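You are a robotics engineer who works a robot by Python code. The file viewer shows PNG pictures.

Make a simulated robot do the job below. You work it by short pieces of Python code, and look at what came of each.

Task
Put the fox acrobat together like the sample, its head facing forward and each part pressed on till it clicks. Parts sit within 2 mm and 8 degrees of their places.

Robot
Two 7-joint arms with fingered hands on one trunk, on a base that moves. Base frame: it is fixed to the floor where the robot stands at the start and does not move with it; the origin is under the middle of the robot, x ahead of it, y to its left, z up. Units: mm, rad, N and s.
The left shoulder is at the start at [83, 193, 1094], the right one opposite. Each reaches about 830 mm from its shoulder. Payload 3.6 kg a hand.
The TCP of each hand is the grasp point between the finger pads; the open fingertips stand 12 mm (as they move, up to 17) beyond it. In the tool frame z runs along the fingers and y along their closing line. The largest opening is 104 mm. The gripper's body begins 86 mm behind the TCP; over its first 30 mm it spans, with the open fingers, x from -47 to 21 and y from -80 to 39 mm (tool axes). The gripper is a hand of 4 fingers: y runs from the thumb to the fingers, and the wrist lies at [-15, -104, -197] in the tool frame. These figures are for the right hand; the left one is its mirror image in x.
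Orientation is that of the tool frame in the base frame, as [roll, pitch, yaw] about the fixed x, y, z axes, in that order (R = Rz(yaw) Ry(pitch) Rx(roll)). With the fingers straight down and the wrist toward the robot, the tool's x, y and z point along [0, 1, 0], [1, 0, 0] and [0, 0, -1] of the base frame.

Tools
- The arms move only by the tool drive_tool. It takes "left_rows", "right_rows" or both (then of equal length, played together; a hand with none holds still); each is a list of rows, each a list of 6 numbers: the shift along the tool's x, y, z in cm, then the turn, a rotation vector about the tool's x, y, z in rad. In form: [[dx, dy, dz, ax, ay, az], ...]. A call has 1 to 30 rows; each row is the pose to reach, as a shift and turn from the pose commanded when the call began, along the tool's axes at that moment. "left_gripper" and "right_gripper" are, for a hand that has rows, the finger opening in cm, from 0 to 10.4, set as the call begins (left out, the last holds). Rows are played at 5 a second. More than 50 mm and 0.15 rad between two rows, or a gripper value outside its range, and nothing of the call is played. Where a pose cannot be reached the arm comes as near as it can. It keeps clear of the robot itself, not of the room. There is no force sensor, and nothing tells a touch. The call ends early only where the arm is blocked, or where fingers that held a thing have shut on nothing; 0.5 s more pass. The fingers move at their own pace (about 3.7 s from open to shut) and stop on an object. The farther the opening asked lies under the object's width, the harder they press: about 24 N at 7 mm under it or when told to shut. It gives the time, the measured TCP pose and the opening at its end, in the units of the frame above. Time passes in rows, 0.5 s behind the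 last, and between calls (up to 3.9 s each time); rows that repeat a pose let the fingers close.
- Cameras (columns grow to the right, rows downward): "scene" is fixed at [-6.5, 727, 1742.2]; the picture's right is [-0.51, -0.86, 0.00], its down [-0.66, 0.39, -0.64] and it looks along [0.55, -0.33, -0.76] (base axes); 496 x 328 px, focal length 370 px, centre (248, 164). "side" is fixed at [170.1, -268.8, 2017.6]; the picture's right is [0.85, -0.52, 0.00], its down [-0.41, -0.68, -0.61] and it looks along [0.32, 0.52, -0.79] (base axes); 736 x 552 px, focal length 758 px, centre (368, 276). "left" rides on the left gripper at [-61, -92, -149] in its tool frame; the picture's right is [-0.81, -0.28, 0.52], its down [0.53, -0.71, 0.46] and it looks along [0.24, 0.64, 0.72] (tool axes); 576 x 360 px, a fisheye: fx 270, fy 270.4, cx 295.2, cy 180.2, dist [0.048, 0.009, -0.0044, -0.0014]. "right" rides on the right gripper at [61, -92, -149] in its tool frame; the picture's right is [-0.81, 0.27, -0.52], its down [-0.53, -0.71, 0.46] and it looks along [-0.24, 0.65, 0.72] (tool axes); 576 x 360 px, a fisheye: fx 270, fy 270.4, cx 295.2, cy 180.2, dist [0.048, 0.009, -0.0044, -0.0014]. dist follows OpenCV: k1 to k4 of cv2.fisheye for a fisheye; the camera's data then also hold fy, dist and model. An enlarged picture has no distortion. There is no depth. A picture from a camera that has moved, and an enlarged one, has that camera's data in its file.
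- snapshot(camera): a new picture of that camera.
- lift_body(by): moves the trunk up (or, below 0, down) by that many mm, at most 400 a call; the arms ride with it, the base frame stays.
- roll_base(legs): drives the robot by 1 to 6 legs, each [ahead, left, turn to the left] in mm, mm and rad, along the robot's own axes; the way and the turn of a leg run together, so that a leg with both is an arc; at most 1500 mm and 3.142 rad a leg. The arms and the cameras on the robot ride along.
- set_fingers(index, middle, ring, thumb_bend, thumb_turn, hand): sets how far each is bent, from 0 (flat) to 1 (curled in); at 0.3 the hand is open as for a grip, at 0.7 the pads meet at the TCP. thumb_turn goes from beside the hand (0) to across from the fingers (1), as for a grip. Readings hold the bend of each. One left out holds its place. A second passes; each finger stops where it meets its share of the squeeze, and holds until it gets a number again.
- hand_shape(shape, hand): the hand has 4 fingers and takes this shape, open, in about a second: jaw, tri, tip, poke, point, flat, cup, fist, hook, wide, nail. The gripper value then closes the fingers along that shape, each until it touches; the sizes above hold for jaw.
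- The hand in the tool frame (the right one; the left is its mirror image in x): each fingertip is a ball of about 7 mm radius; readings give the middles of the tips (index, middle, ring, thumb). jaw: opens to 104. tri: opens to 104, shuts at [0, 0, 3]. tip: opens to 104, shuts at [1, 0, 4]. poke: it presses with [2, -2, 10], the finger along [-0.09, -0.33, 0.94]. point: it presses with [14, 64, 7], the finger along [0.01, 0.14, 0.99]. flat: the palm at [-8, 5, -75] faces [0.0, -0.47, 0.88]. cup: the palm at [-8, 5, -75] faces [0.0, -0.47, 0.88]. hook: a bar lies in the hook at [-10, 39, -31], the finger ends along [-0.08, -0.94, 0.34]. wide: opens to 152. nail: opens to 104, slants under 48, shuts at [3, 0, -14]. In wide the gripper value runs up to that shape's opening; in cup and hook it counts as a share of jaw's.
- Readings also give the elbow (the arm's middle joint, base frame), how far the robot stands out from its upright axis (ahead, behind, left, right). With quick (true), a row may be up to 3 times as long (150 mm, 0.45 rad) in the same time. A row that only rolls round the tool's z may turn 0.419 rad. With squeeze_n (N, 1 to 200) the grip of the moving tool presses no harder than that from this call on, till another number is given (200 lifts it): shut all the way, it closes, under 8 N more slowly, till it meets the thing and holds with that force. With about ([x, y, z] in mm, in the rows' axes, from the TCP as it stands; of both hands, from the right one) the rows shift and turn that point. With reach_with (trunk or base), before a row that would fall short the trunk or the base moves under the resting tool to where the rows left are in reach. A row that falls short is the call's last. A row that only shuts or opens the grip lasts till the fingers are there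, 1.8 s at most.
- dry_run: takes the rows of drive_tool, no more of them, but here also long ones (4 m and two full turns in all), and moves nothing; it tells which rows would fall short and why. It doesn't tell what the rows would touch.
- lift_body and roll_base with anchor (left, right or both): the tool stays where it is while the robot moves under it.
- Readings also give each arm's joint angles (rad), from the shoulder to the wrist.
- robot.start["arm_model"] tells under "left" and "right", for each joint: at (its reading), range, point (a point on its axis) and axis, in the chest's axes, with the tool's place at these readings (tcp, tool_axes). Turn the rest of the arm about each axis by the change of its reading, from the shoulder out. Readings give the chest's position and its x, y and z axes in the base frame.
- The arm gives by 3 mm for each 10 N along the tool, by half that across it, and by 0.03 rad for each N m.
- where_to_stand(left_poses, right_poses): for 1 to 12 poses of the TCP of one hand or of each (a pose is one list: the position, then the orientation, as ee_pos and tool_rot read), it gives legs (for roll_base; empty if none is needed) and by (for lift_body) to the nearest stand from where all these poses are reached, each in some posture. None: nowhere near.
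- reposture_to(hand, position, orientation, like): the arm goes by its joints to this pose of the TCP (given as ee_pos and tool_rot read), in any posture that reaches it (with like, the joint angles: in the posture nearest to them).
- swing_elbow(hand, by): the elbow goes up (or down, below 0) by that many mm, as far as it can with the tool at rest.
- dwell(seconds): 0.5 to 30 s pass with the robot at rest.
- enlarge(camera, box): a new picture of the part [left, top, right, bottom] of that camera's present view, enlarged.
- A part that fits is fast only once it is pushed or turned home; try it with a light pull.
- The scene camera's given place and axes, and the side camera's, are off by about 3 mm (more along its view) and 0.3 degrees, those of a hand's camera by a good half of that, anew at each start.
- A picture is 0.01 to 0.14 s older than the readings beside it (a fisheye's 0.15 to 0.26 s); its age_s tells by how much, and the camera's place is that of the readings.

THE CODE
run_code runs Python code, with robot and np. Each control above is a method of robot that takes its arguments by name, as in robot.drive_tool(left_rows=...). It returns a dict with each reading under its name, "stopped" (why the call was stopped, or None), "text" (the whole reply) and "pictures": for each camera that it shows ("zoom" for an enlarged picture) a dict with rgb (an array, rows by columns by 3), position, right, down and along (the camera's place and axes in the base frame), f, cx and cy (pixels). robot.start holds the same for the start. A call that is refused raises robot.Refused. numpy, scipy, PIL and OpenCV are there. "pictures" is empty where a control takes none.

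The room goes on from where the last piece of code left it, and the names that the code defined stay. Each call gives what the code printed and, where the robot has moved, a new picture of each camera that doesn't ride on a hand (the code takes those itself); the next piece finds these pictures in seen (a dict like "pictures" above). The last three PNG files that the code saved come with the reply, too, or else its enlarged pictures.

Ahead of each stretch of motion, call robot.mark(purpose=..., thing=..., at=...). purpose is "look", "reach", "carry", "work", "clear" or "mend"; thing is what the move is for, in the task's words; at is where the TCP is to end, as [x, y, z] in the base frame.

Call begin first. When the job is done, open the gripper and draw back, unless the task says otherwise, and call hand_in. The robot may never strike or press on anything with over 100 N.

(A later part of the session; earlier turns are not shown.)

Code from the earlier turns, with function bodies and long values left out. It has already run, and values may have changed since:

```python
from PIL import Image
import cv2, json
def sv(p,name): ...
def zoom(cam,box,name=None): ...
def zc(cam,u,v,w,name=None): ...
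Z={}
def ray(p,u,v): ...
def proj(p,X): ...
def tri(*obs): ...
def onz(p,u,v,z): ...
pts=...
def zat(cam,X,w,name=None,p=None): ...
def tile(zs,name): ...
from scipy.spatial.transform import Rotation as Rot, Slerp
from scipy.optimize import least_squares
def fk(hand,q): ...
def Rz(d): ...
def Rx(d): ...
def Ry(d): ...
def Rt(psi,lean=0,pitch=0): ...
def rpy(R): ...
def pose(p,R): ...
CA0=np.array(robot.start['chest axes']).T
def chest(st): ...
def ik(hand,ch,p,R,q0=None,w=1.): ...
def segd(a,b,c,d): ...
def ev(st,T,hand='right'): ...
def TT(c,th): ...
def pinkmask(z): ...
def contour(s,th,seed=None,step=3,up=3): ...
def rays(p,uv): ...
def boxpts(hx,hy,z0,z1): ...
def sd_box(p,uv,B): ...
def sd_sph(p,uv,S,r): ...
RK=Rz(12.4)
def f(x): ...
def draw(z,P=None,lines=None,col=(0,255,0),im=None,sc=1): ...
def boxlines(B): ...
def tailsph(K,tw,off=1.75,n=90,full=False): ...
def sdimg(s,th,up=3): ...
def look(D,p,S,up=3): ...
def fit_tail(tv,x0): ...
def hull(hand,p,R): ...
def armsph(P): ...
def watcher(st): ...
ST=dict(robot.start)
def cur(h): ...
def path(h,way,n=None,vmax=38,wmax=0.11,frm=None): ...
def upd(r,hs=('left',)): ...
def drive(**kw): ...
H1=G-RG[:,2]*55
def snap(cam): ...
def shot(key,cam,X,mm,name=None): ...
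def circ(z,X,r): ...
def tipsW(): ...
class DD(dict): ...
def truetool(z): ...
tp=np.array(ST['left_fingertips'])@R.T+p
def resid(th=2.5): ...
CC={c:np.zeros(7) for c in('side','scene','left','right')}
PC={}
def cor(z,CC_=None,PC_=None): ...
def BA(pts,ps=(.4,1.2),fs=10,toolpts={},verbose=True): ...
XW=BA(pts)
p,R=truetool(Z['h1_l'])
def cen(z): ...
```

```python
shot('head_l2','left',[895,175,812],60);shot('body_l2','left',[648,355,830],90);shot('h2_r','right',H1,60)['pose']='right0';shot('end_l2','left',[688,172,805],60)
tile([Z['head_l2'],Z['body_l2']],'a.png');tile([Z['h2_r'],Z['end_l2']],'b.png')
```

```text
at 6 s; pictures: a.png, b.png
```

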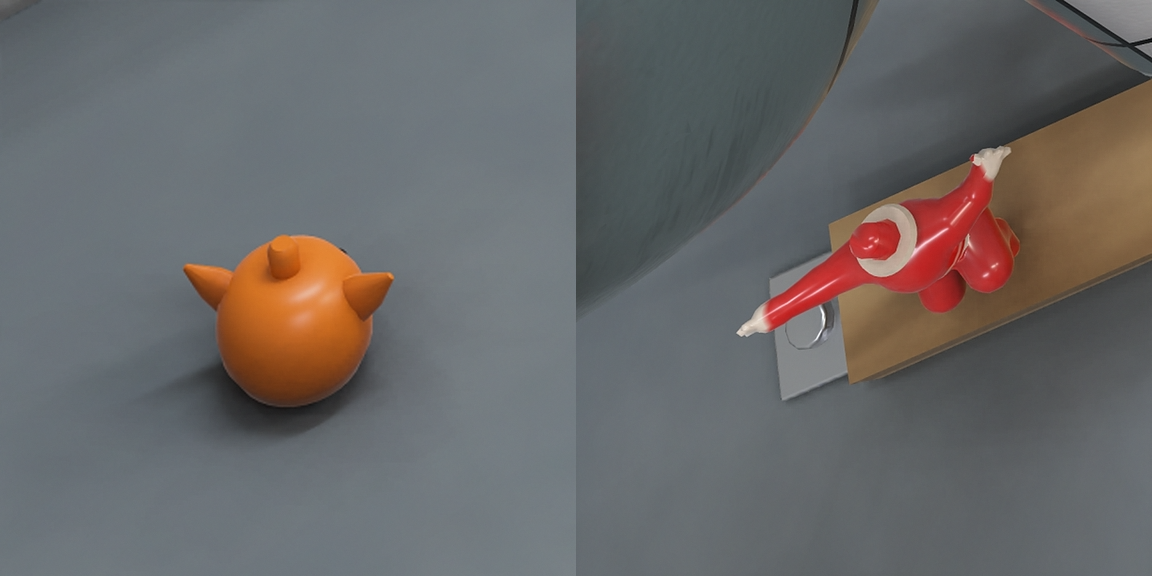

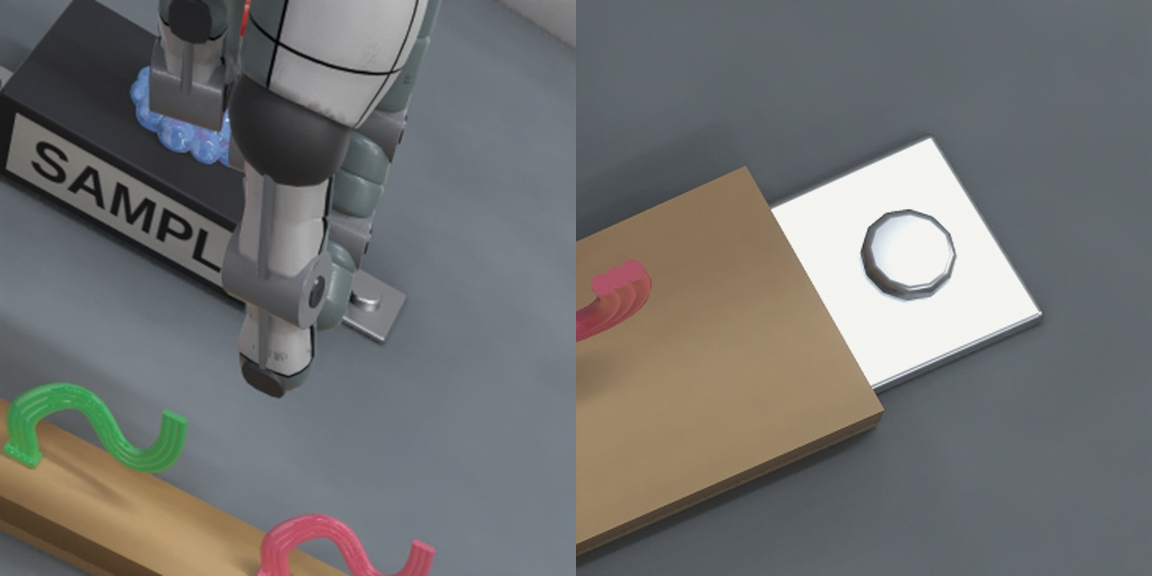

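```python
for k in pts: pts[k]=[o for o in pts[k] if not(o[0].endswith('l1') or o[0].startswith('h1_'))]
pts['headpeg']+=[('head_l2',282,243)];pts['ear1']+=[('head_l2',184,267)];pts['ear2']+=[('head_l2',393,275)]
pts['neck']+=[('body_l2',861-576,242)];pts['rk1']+=[('body_l2',850-576,384)];pts['rk2']+=[('body_l2',829-576,225)]
pts['tailtip']+=[('tail_l2',387,183)];pts['rk3']+=[('tail_l2',487,97)];pts['tailcorner']+=[('tail_l2',203,352)]
pts['rk4']+=[('end_l2',884-576,409)];pts['bolt2']+=[('end_l2',913-576,251)]
pts['thd']=[('h2_s',874-576,340),('h2_r',317,290),('h2_l',1678-1312,417)]
pts['ixd']=[('h2_s',1180-576,161),('h2_l',1573-1312,60)]
pts['ixb']=[('h2_s',1056-576,257),('h2_l',1596-1312,190)]
for c in CC: CC[c]=np.zeros(7)
PC.clear();XW=BA(pts,fs=3);resid()
p,R=truetool(Z['h2_l']);print(p-cur('left')[0])
for k in('thd','ixd','ixb'): print(k,R.T@(XW[k]-p))
tp=np.array(ST['left_fingertips'])@R.T+p
tile([dict(rgb=draw(cor(Z[k]),tp[[0,3]],[circ(cor(Z[k]),t,7.3) for t in tp[[0,3]]])) for k in('h2_s','h2_r','h2_l')],'a.png')
tv=[cor(Z['tail_'+s]) for s in ['s','c','l','r','l2']]
K0=np.array([[0,0,0],[0.3,.8,3.6],[1,2,7.8],[2.6,1.2,12.4],[4.4,-2,16.4],[5.8,-6.5,18.2],[6.3,-11,16.5],[5.8,-15.5,12.2],[4.2,-21,9.8],[3.1,-26.6,13],[2.6,-29,20],[2.6,-28.7,27.5]])
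def fit_tail(tv,x0):
    tc=[contour(pinkmask(z),50,step=4) for z in tv];tD=[sdimg(pinkmask(z),50) for z in tv];n=len(K0)
    def f(x):
        o=x[:3];K=K0+x[7:7+3*n].reshape(-1,3);tw=x[7+3*n:7+4*n];sh=x[7+4*n:].reshape(-1,2);S=tailsph(K,tw,x[3])@RK.T+o;B=boxpts(x[5],x[6],-1.7,0)@RK.T+o;r=[]
        for p,c,D,e in zip(tv,tc,tD,sh):
            e=e[0]*p['right']+e[1]*p['down']
            r.append(np.minimum(sd_sph(p,c,S+e,x[4]),sd_box(p,c,B+e)));r.append(np.maximum(look(D,p,S+e)+x[4],0))
        return np.r_[np.concatenate(r),0.1*x[7:7+3*n],3*x[7:10],0.1*np.diff(K,3,axis=0).ravel(),0.5*np.diff(K[:,0],3),4*np.diff(tw,2),5*tw[0],10*(x[3]-1.75),10*(x[4]-1.15),sh.ravel()]
    s=least_squares(f,np.r_[x0[:7+4*n],np.zeros(2*len(tv))],loss='soft_l1',f_scale=.3,max_nfev=40);x=s.x
    print(x[:7],np.std(s.fun),x[7+4*n:]);return x,K0+x[7:7+3*n].reshape(-1,3),x[7+3*n:7+4*n]
xt,KT,TW=fit_tail(tv,np.r_[XW['tailcorner']+[3.05,-2.9,0.1],1.75,1.15,2.4,3.6,np.zeros(48)]);TO=xt[:3];TP=xt[3:7]
c,d,n2,b=tailsph(KT,TW,n=23,full=True);print(np.c_[c,b])
ims=[dict(rgb=draw(p,tailsph(KT,TW,TP[0],40)@RK.T+TO,boxlines(boxpts(TP[2],TP[3],-1.7,0)@RK.T+TO))) for p in tv]
tile([ims[0],ims[4]],'b.png')
```

```text
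rms 0.5068375577655077 2.0986799104083644
{'side': array([ 1.02, -0.44,  1.94, -0.81,  0.77, -1.4 ,  1.75]), 'scene': array([-0.42, -2.91,  0.64,  1.91,  0.78,  3.89,  0.75]), 'left': array([-0.79,  1.32,  1.31,  1.1 ,  1.06,  1.13,  0.78]), 'right': array([ 1.5 ,  0.62, -0.81,  0.32,  0.5 , -0.56, -0.47])}
{'left0': array([ 0.06,  0.06, -0.  , -0.76,  0.54, -0.2 ]), 'left3': array([-0.12,  0.03,  0.04,  1.22, -0.22,  0.53]), 'right0': array([ 0.1 ,  0.05, -0.03,  0.1 ,  0.15, -0.16])}
sockT [434.47 607.93 808.77]
sockB [426.94 601.83 808.7 ]
neck [650.28 344.79 854.26]
tailtip [685.58 197.91 840.73]
tailcorner [673.89 228.06 812.31]
headpeg [893.7  173.95 824.16]
ear1 [901.2  187.35 819.29]
ear2 [886.04 160.08 819.39]
hattop [839.13 417.13 811.66]
shat [786.54 315.65 902.89]
snose [771.9  312.55 878.27]
sear1 [783.89 330.75 889.88]
sear2 [790.53 300.64 889.57]
bolt1 [640.71 392.95 803.87]
bolt2 [689.99 164.81 804.63]
rk1 [628.42 377.65 810.4 ]
rk2 [657.46 384.14 810.21]
rk3 [701.92 180.06 809.98]
rk4 [673.02 173.66 809.49]
rk4b [672.85 173.59 801.27]
thd [664.64 232.27 900.78]
ixd [714.53 241.65 882.49]
ixb [700.62 243.74 871.44]
  res rk4b tail_c [-0.44 -4.2 ]
[0.23 0.14 0.05]
thd [ -9.75 -30.45 -16.71]
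ixd [-9.46 23.   -9.35]
ixb [-1.83 12.44  2.9 ]
[676.84 225.2  812.58   1.72   1.12   2.41   3.62] 0.08474393260907676 [-0.1   0.05  0.02  0.1  -0.09  0.    0.23 -0.02 -0.01 -0.04]
[[  0.03  -0.01   0.     0.98   0.12  -0.16]
 [  0.38   0.03   2.13   0.97   0.16  -0.18]
 [  0.57   0.87   3.74   0.98   0.11  -0.18]
 [  0.76   1.86   5.21   0.99   0.03  -0.17]
 [  1.1    2.32   6.94   0.97  -0.03  -0.23]
 [  1.71   1.78   9.17   0.95  -0.04  -0.32]
 [  2.55   0.52  11.44   0.91  -0.01  -0.41]
 [  3.53  -1.04  13.28   0.89   0.11  -0.44]
 [  4.52  -2.78  14.71   0.9    0.2   -0.39]
 [  5.38  -4.65  15.82   0.93   0.23  -0.3 ]
 [  6.05  -6.72  16.45   0.96   0.21  -0.18]
 [  6.45  -9.02  16.4    0.99   0.12  -0.1 ]
 [  6.49 -11.34  15.52   0.99   0.    -0.12]
 [  6.16 -13.49  13.83   0.98  -0.06  -0.18]
 [  5.56 -15.7   11.82   0.97  -0.12  -0.2 ]
 [  4.83 -18.2   10.16   0.97  -0.19  -0.18]
 [  4.08 -21.     9.56   0.97  -0.24  -0.05]
 [  3.45 -23.94  10.53   0.98  -0.17   0.05]
 [  2.97 -26.5   12.72   0.99  -0.07   0.09]
 [  2.67 -28.2   15.64   1.     0.03   0.08]
 [  2.54 -29.03  19.13   1.     0.08   0.02]
 [  2.55 -29.13  23.13   1.     0.07  -0.02]
 [  2.68 -28.6   27.58   1.    -0.04  -0.03]]
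at 6 s; pictures: a.png, b.png
```

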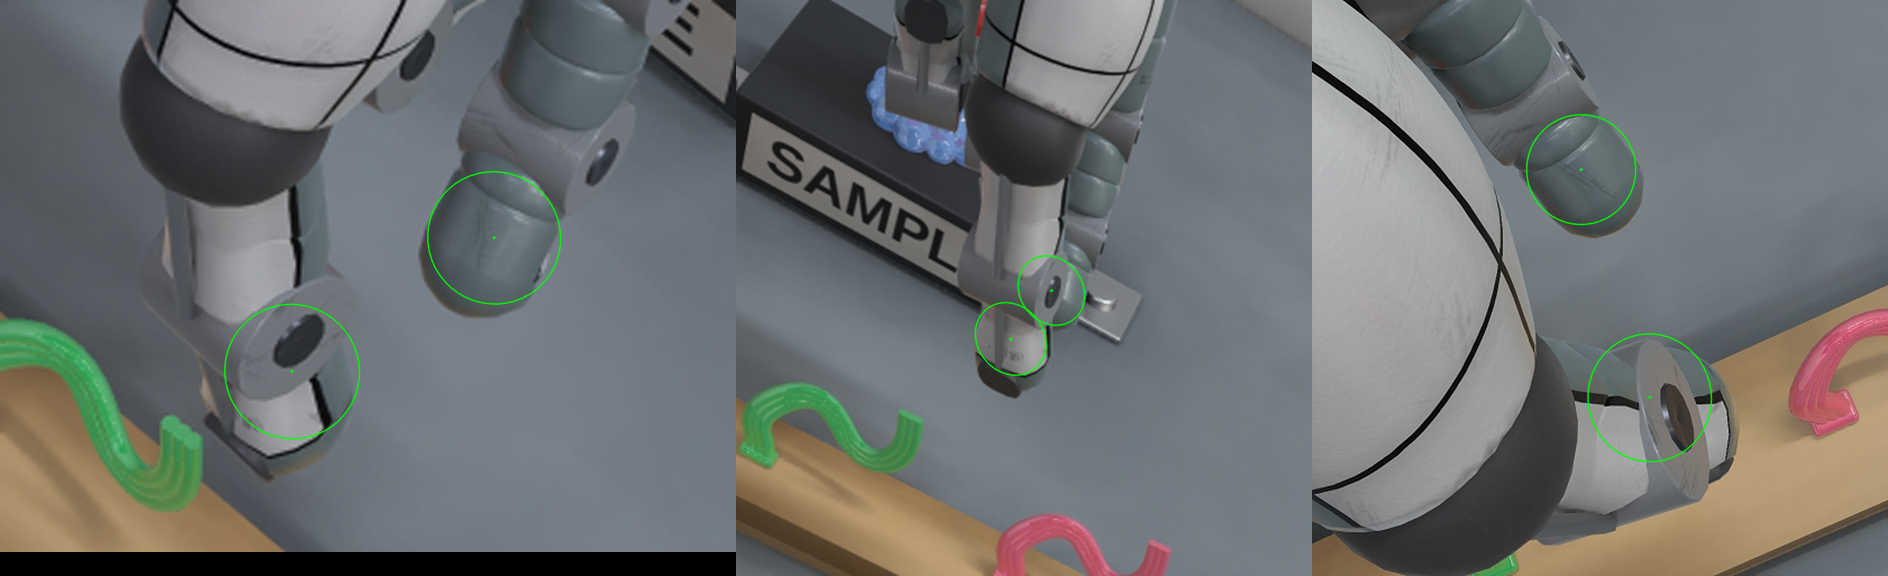

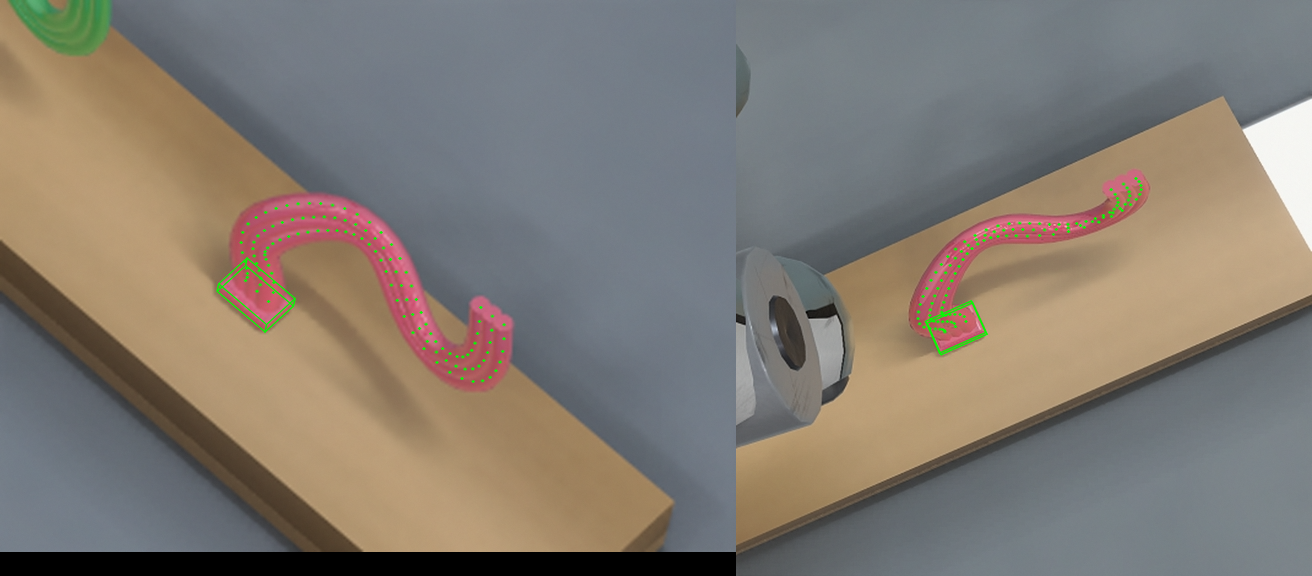

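```python
PIN=np.array([-.3,0,4.5]);RG=Rt(12.4,12,15)
G=TO+RK@[1.6,1.6,9.0]-RG@PIN
robot.mark(purpose='reach',thing='pink tail',at=[float(v) for v in G])
drive(left_rows=path('left',[(G,RG)],n=8),left_gripper=1.3)
def settle(hs=('left',)): upd(robot.dwell(seconds=0.5),hs)
settle();print(G)
def views(tag,X,mm,cams=('side','right','left'),name='a.png',ov=None):
    zs=[shot(tag+'_'+{'side':'s','scene':'c','left':'l','right':'r'}[c],c,X,mm*(1.3 if c in('side','scene') else 1)) for c in cams]
    tile([dict(rgb=ov(cor(z))) if ov else z for z in zs],name);return zs
p,R=cur('left');PW=p+R@PIN
views('g1',G,50,ov=lambda z:draw(z,[PW],[[PW-R[:,1]*12,PW+R[:,1]*12]]));
print(RK.T@(PW-TO))
```

```text
left t 7.8 pos [678.2 226.9 824.7] meas-cmd [ 0.22 -1.53 -0.59] [ 0.05 -0.17 -0.17] open 13.2 q [-0.932, 2.489, 1.223, 1.108, 1.635, -0.902, 0.791] tips [[-1.3, 13.7, 4.2], [9.6, -4.2, -47.2], [25.0, -7.4, -54.4], [-0.1, -15.3, 3.2]] bend [0.64, 0.93, 0.95, 0.64, 1.0]
left t 8.3 pos [678.3 226.8 824.7] meas-cmd [ 0.32 -1.63 -0.59] [ 0.05 -0.17 -0.17] open 13.0 q [-0.932, 2.489, 1.223, 1.108, 1.635, -0.902, 0.791] tips [[-1.3, 13.7, 4.2], [9.6, -4.2, -47.2], [25.0, -7.4, -54.4], [-0.2, -13.1, 3.0]] bend [0.64, 0.93, 0.95, 0.65, 1.0]
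[678.89 228.55 825.77]
[0.68 0.01 7.92]
at 8 s; pictures: scene, side, a.png
```

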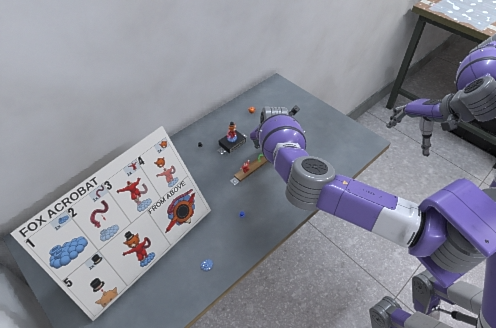

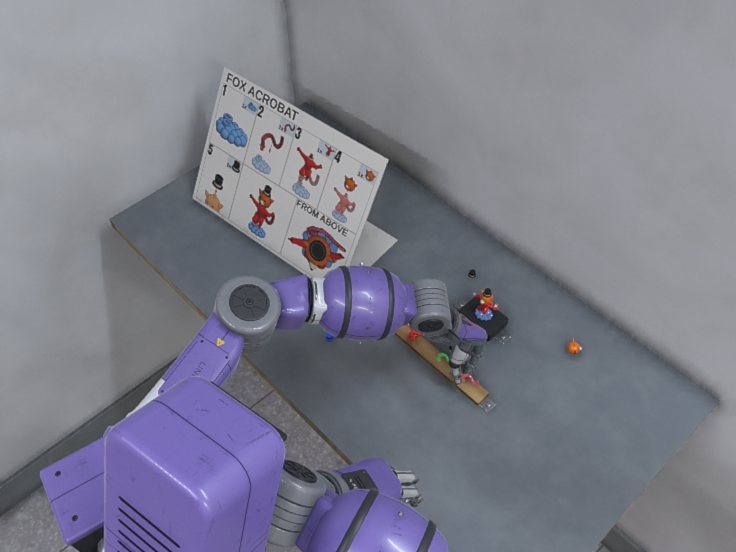

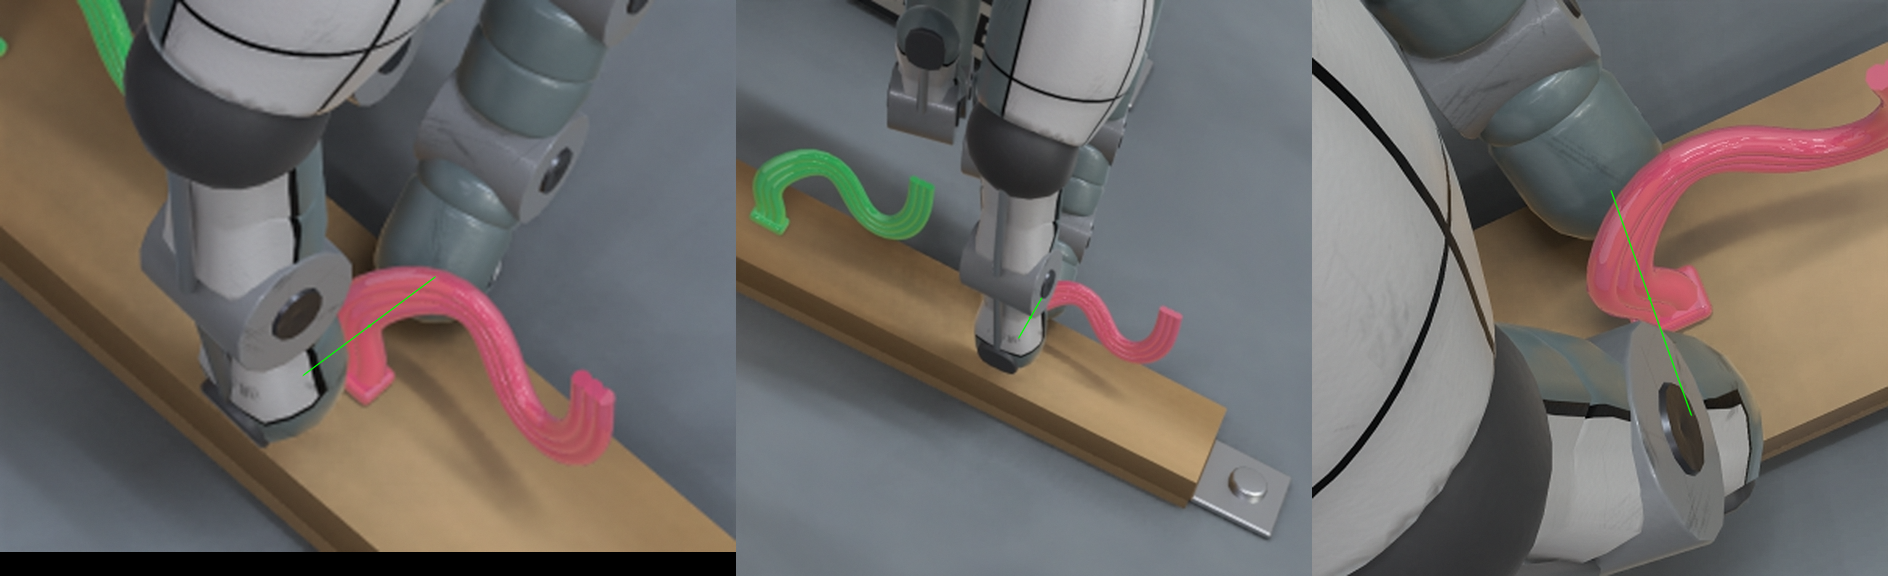

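```python
PIN=np.array([-.7,0,4.5])
def nudge(d,rot=None,n=2,about=None,**kw):
    p,R=cur('left');D=np.eye(3) if rot is None else Rot.from_rotvec(np.radians(rot)).as_matrix()
    a=p if about is None else np.array(about)
    return drive(left_rows=path('left',[(a+D@(p-a)+d,D@R)],n=n),**kw)
p,R=cur('left');d=TO+RK@[1.5,1.7,8.7]-(p+R@PIN);print(d)
nudge(d);settle()
p,R=cur('left');PW=p+R@PIN;print(RK.T@(PW-TO))
TS=tailsph(KT,TW,TP[0],40)
views('g2',G,50,ov=lambda z:draw(z,TS@RK.T+TO,[[PW-R[:,1]*12,PW+R[:,1]*12],circ(z,PW,.5)]));
```

```text
[0.34 2.2  0.7 ]
left t 8.8 pos [678.3 229.9 827.2] meas-cmd [-0.02 -0.74  1.21] [ 0.05 -0.17 -0.17] open 13.0 q [-0.929, 2.485, 1.223, 1.11, 1.637, -0.904, 0.789] tips [[-1.3, 13.7, 4.2], [9.6, -4.2, -47.2], [25.0, -7.4, -54.4], [-0.2, -13.1, 3.0]] bend [0.64, 0.93, 0.95, 0.65, 1.0]
left t 9.3 pos [678.4 229.9 827.3] meas-cmd [ 0.08 -0.74  1.31] [ 0.05 -0.17 -0.17] open 13.0 q [-0.929, 2.485, 1.223, 1.11, 1.637, -0.904, 0.789] tips [[-1.3, 13.7, 4.2], [9.6, -4.2, -47.2], [25.0, -7.4, -54.4], [-0.2, -13.1, 3.0]] bend [0.64, 0.93, 0.95, 0.65, 1.0]
[ 1.46  2.63 10.6 ]
at 9 s; pictures: scene, side, a.png
```

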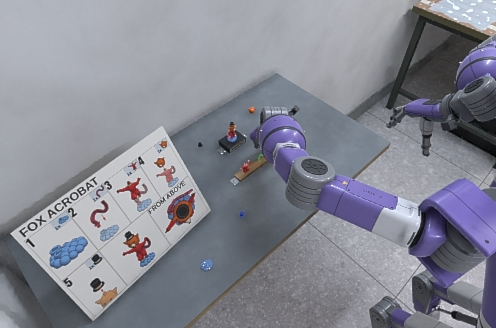

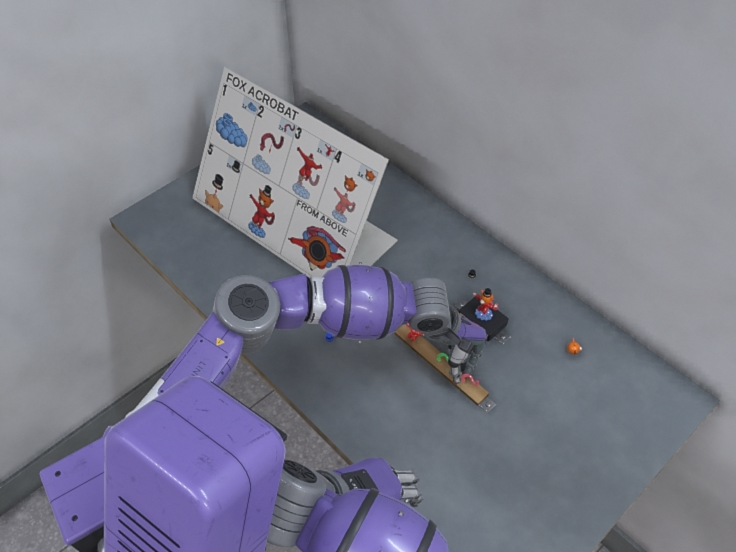

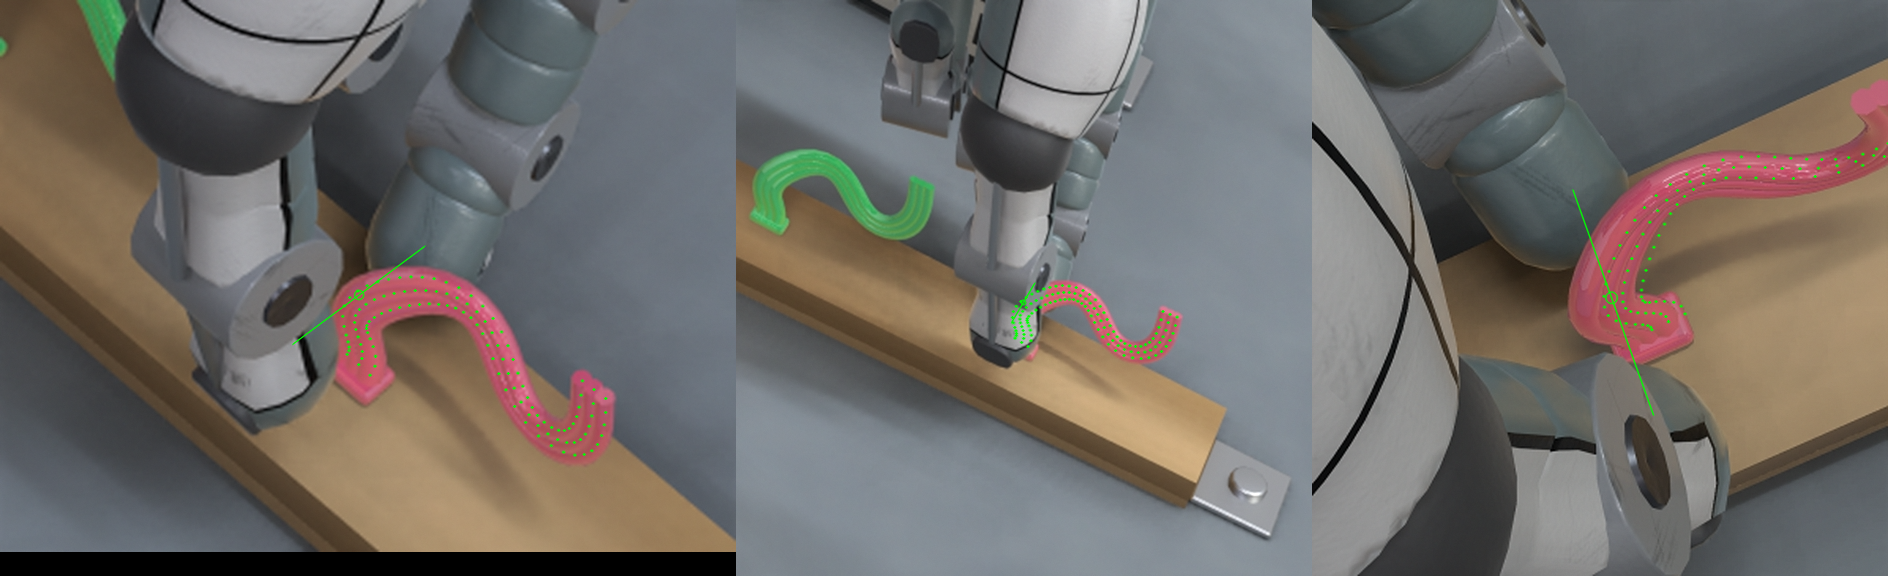

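```python
qa=[-0.932, 2.489, 1.223, 1.108, 1.635, -0.902, 0.791];qb=ST['left_joint angles']
print('fk delta',CA0@(fk('left',qb)[0]-fk('left',qa)[0]),ST['chest position'],ST['chest axes'],ST['robot x, y, heading'],ST['right_ee_pos'])
def track(za,zb,uv,h=30,s=60,guess=None):
    # same camera axes assumed; returns matching pixel in zb
    k=zb['f']/za['f'];A=cv2.cvtColor(za['rgb'],cv2.COLOR_RGB2GRAY).astype(np.float32);B=cv2.cvtColor(zb['rgb'],cv2.COLOR_RGB2GRAY).astype(np.float32)
    g=np.arange(-h,h+1,dtype=np.float32)/k;gx,gy=np.meshgrid(g+uv[0]-.5,g+uv[1]-.5);T=cv2.remap(A,gx.astype(np.float32),gy.astype(np.float32),cv2.INTER_CUBIC)
    c=(np.array(uv)-[za['cx'],za['cy']])*k+[zb['cx'],zb['cy']] if guess is None else np.array(guess)
    x0,y0=np.maximum(0,(c-s-h).astype(int));M=cv2.matchTemplate(B[y0:int(c[1]+s+h),x0:int(c[0]+s+h)],T,cv2.TM_CCOEFF_NORMED)
    j,i=np.unravel_index(M[1:-1,1:-1].argmax(),M[1:-1,1:-1].shape);i+=1;j+=1
    sub=lambda a,b,c:(a-c)/(2*(a-2*b+c))
    return x0+i+h+.5+sub(*M[j,i-1:i+2]),y0+j+h+.5+sub(*M[j-1:j+2,i])
for t in('g1','g2'):
    a=track(Z['h2_s'],Z[t+'_s'],(298,340),45,guess=(292,307));b=track(Z['h2_r'],Z[t+'_r'],(317,290),25,guess=(310,280))
    Z[t+'_r']['pose']='right0'
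    for k in('position','right','down','along'): Z[t+'_r'][k]=Z['h2_r'][k]
    X,r=tri((cor(Z[t+'_s']),*a),(cor(Z[t+'_r']),*b));p,R=Z[t+'_s']['L'];print(t,a,b,X,r[0],R.T@(X-p),Z[t+'_l']['position'])
    e=track(Z['g1_l'],Z[t+'_l'],(392,302),25);o,d=ray(cor(Z[t+'_l']),*e);v=TO-o;print(' flange off',e,RK.T@(d*(v@d)-v))
    e=track(Z['h2_l'],Z[t+'_l'],(366,417),40,guess=(355,440));o,d=ray(cor(Z[t+'_l']),*e);v=X-o;print(' disc off',e,RK.T@(d*(v@d)-v))
```

```text
fk delta [-0.29  1.51  1.49] [65.5, -0.1, 1105.9] [[0.8391, 0.0, -0.5439], [0.0, 1.0, 0.0], [0.5439, 0.0, 0.8391]] [1.2, 0.4, 0.0] [354.0, 35.1, 1063.8]
g1 (np.float64(295.8621729314327), np.float64(313.2818009853363)) (np.float64(311.860908895731), np.float64(283.8363783955574)) [658.79 218.39 850.33] [0.01 0.1  0.05] [ -7.97 -26.68 -18.24] [ 638.6  189.2 1002.5]
 flange off (np.float64(391.7910715639591), np.float64(302.13747760653496)) [ 0.35 -3.44 -0.32]
 disc off (np.float64(370.24247112870216), np.float64(427.3078628927469)) [ 2.39 -0.21  0.42]
g2 (np.float64(286.763065546751), np.float64(300.498812034959)) (np.float64(306.595314450562), np.float64(276.9268556535244)) [658.42 219.8  851.47] [0.01 0.05 0.02] [ -9.14 -27.11 -16.33] [ 636.5  191.9 1003.6]
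 flange off (np.float64(373.51200124807656), np.float64(328.48360845819116)) [-1.1  -1.19 -0.4 ]
 disc off (np.float64(336.3716976493597), np.float64(460.33205357193947)) [0.87 1.83 0.44]
at 9 s; pictures: none, as the robot has not moved
```

```python
p,R=cur('left');d=R.T@(RK@[0.3,-0.1,-1.0])/10
row=[float(v) for v in d]+[0,0,0]
drive(left_rows=[row]*5,left_gripper=0,squeeze_n=7);settle()
views('g3',G,60,ov=lambda z:draw(z,TS[::3]@RK.T+TO));
r=robot.snapshot(camera='left');print(r['text'])
```

```text
left t 10.8 pos [679.5 230.  826.9] meas-cmd [ 0.87 -0.6   1.92] [ 0.07 -0.23 -0.21] open 0.1 q [-0.932, 2.487, 1.225, 1.103, 1.639, -0.902, 0.782] tips [[-1.1, 5.3, 4.2], [8.7, -2.7, -51.7], [24.8, -6.6, -60.3], [0.0, -7.9, 3.1]] bend [0.67, 0.96, 0.98, 0.71, 1.0]
left t 11.3 pos [679.5 230.1 826.9] meas-cmd [ 0.87 -0.5   1.92] [ 0.07 -0.23 -0.21] open 0.1 q [-0.932, 2.487, 1.225, 1.103, 1.639, -0.902, 0.782] tips [[-1.1, 5.3, 4.2], [9.6, -3.3, -57.0], [25.2, -5.9, -64.3], [0.0, -7.9, 3.1]] bend [0.67, 0.99, 1.0, 0.7, 1.0]
taken
at 11 s; pictures: scene, side, a.png
```

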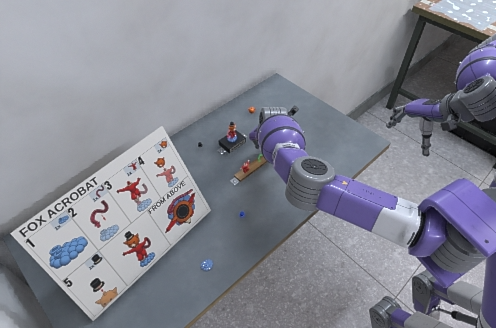

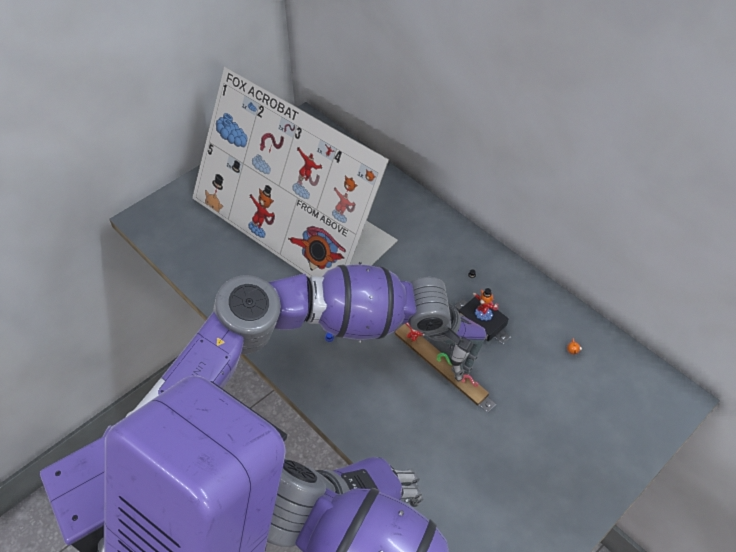

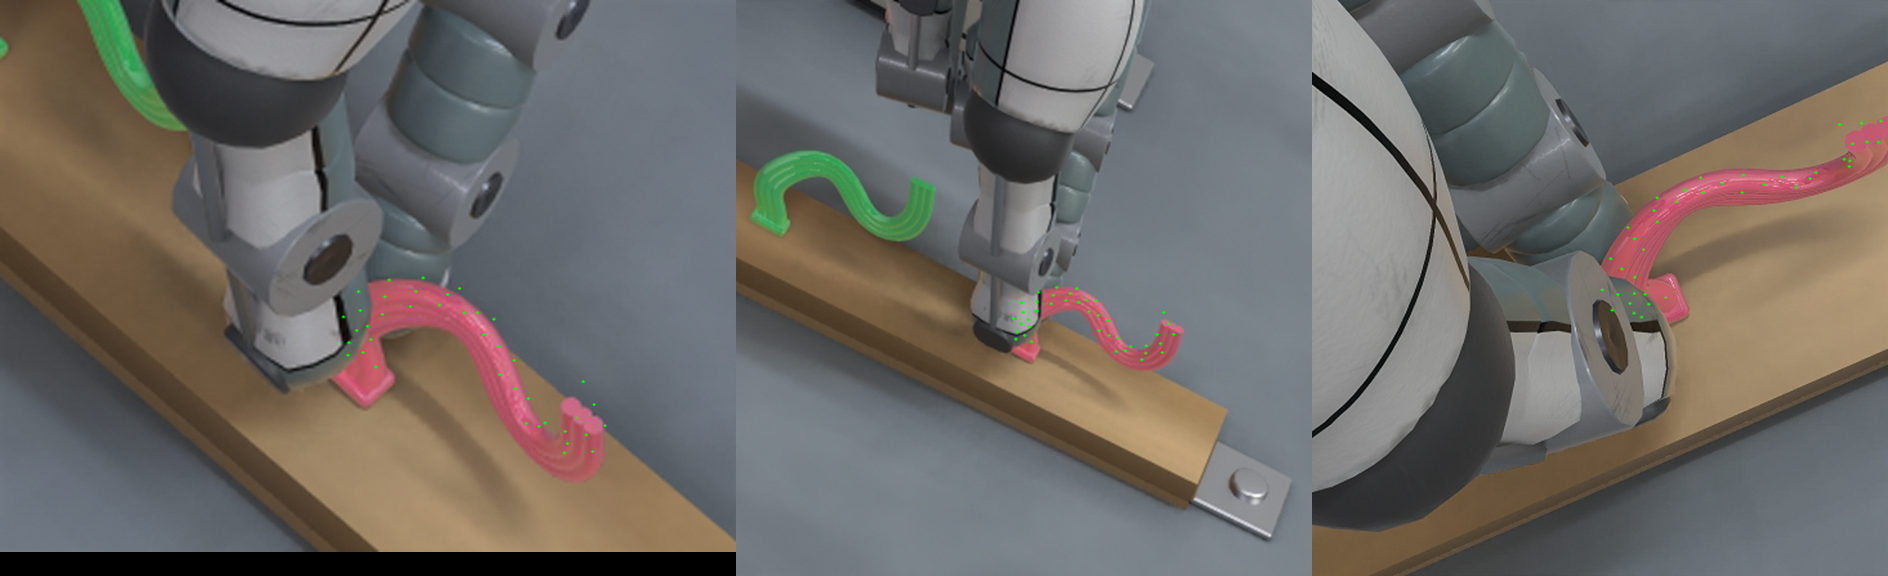

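```python
TSF=tailsph(KT,TW,TP[0],120);FL=boxpts(2.4,3.6,-1.8,0)
def edge_pts(z,s,th,step=3,up=3,minarea=30):
    m=(cv2.resize(s,None,fx=up,fy=up,interpolation=cv2.INTER_LINEAR)>th).astype(np.uint8)
    cs,_=cv2.findContours(m,cv2.RETR_EXTERNAL,cv2.CHAIN_APPROX_NONE)
    c=np.vstack([((c[:,0,:]+.5)/up)[::step*up] for c in cs if cv2.contourArea(c)>minarea*up*up]);H,W=s.shape
    return c[(c[:,0]>3)&(c[:,1]>3)&(c[:,0]<W-3)&(c[:,1]<H-3)]
def fit_pose(zs,E,sdf,o,R,shift=None,gate=2.5):
    shift=shift or [0.05]*len(zs)
    def un(x): return o+x[:3],cv2.Rodrigues(x[3:6]/30)[0]@R,x[6:].reshape(-1,2)
    def res(x,E):
        a,M,sh=un(x);return [sdf(z,e,a+s[0]*z['right']+s[1]*z['down'],M) for z,e,s in zip(zs,E,sh)]
    x=np.zeros(6+2*len(zs))
    for g,fsc in((gate,.5),(.8,.15),(.35,.08)):
        E2=[e[np.abs(r)<g] for e,r in zip(E,res(x,E))]
        s=least_squares(lambda x:np.r_[np.concatenate(res(x,E2)),x[6:]/np.repeat(shift,2)*.1],x,loss='soft_l1',f_scale=fsc,max_nfev=30);x=s.x
    print('fit rms',np.std(s.fun).round(3),[len(e) for e in E2],'shifts',x[6:]);return un(x)
def sd_tail(z,e,o,R): return np.minimum(sd_sph(z,e,TSF@R.T+o,TP[1]),sd_box(z,e,FL@R.T+o))
def ang(R,ref): return np.degrees(Rot.from_matrix(ref.T@R).as_rotvec())
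Z['g3_r']['pose']='right0'
for k in('position','right','down','along'): Z['g3_r'][k]=Z['h2_r'][k]
zs=[cor(Z['g3_'+s]) for s in 'srl']
o,R,sh=fit_pose(zs,[edge_pts(z,pinkmask(z),50) for z in zs],sd_tail,TO,RK,[.05,.1,2])
print(RK.T@(o-TO),ang(R,RK))
z=shot('tmp','side',G-[0,0,5],40);Image.fromarray(cv2.resize(z['rgb'][130:430,200:560],None,fx=2.5,fy=2.5,interpolation=cv2.INTER_CUBIC)).save('a.png')
shot('tmp','left',G-[0,0,3],34,'b.png');
```

```text
fit rms 0.077 [250, 133, 224] shifts [-0.02  0.01  0.72 -0.12 -0.6  -0.88]
[-0.2  -0.03 -0.36] [ 1.85 -5.66 -0.23]
at 11 s; pictures: a.png, b.png
```

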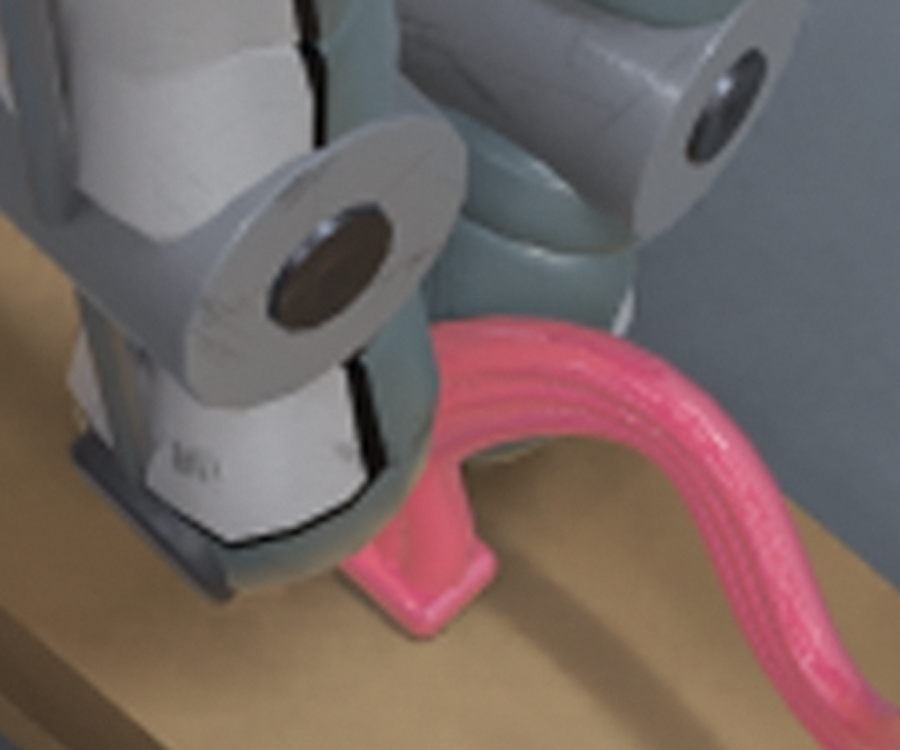

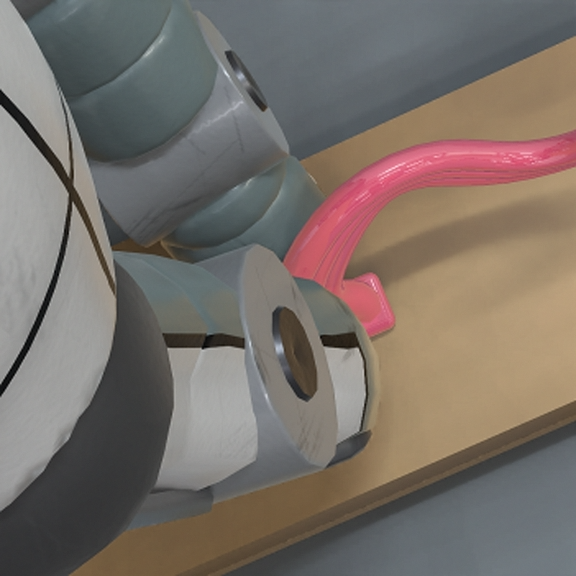

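```python
robot.mark(purpose='carry',thing='pink tail',at=[436.,611.,824.])
p,R=cur('left')
drive(left_rows=path('left',[(p+RK@[.7,0,2],R),(p+RK@[.7,0,9],R),(p+RK@[-6,3,40],R)],n=9),squeeze_n=14);settle()
p,R=cur('left');zs=views('g4',p+[0,-5,-5],65)
```

```text
left t 13.6 pos [672.2 231.4 865.7] meas-cmd [-0.07 -0.87  0.69] [ 0.05 -0.17 -0.17] open 0.1 q [-0.846, 2.45, 1.223, 1.173, 1.651, -0.969, 0.803] tips [[-3.0, 2.1, 3.4], [9.3, -2.4, -53.8], [25.3, -5.9, -60.7], [4.2, -6.5, 2.2]] bend [0.7, 0.97, 0.99, 0.71, 1.0]
left t 14.2 pos [672.3 231.4 865.5] meas-cmd [ 0.03 -0.87  0.49] [ 0.05 -0.17 -0.17] open 0.1 q [-0.848, 2.45, 1.223, 1.171, 1.651, -0.969, 0.803] tips [[-3.9, 1.0, 3.5], [8.9, -2.3, -50.7], [24.9, -7.5, -59.2], [4.5, -7.5, 2.0]] bend [0.7, 0.95, 0.98, 0.68, 1.0]
at 14 s; pictures: scene, side, a.png
```

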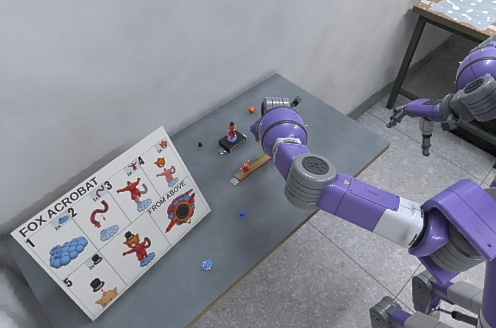

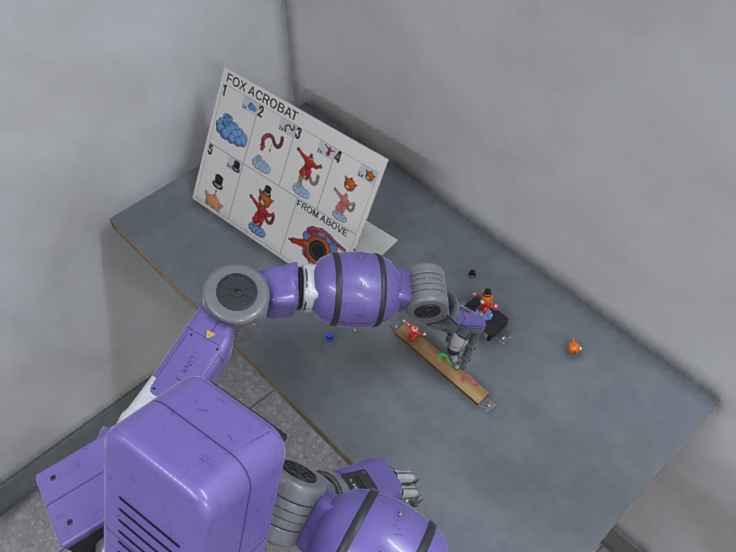

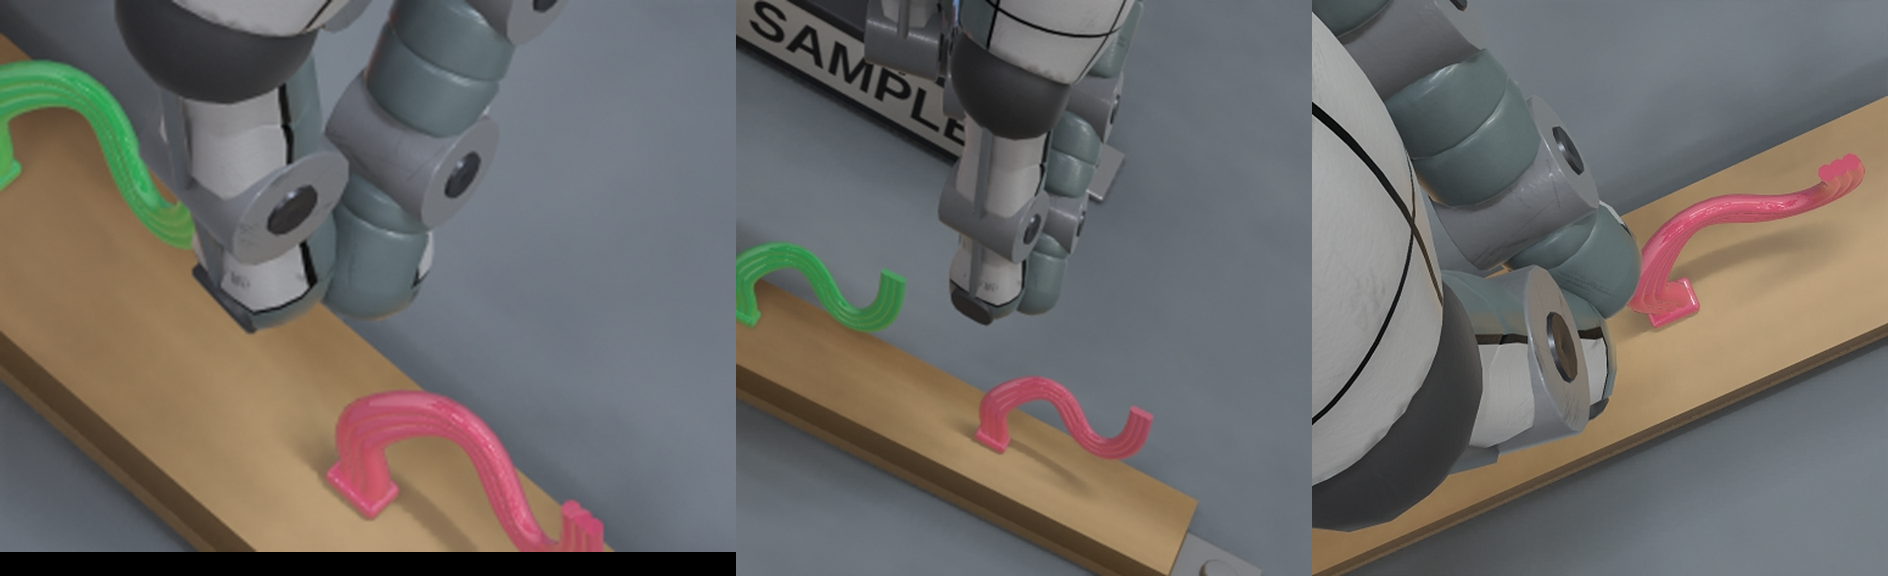

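```python
def rewin(z,f,cx,cy,W,H):
    k=z['f']/f;M=np.array([[k,0,z['cx']-k*cx+.5*k-.5],[0,k,z['cy']-k*cy+.5*k-.5]])
    q=dict(z);q.update(rgb=cv2.warpAffine(z['rgb'],M,(W,H),flags=cv2.INTER_CUBIC|cv2.WARP_INVERSE_MAP),f=f,cx=cx,cy=cy);return q
def upright(z,X,mm,N=560):
    # virtual camera aimed at X, world-up
    a=np.array(X,float)-z['position'];D=np.linalg.norm(a);a/=D;r=np.cross(a,[0,0,1.]);r/=np.linalg.norm(r);d=np.cross(a,r);f=N*D/mm
    Kv=np.array([[f,0,N/2-.5],[0,f,N/2-.5],[0,0,1]]);Kz=np.array([[z['f'],0,z['cx']-.5],[0,z['f'],z['cy']-.5],[0,0,1]])
    Hm=Kz@np.stack([z['right'],z['down'],z['along']])@np.stack([r,d,a],1)@np.linalg.inv(Kv)
    q=dict(z);q.update(rgb=cv2.warpPerspective(z['rgb'],Hm,(N,N),flags=cv2.INTER_CUBIC|cv2.WARP_INVERSE_MAP),f=f,cx=N/2,cy=N/2,right=r,down=d,along=a);return q
def grid(z,step=50):
    im=z['rgb'].copy();im[::step,::3]=(255,255,0);im[::3,::step]=(255,255,0);return dict(rgb=im)
tile([grid(rewin(Z[t+'_l'],2200,200,-100,600,600),100) for t in('g2','g3','g4')],'a.png')
tile([grid(upright(cor(Z[t+'_s']),G+d,50,600),100) for t,d in(('g2',0),('g3',0),('g4',RK@[-6,3,40]))],'b.png')
Z['g4_r']['pose']='right0'
tile([grid(upright(cor(Z[t+'_r']),G+d,50,600),100) for t,d in(('g2',0),('g3',0),('g4',RK@[-6,3,40]))],'c.png')
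```

```text
at 14 s; pictures: a.png, b.png, c.png
```

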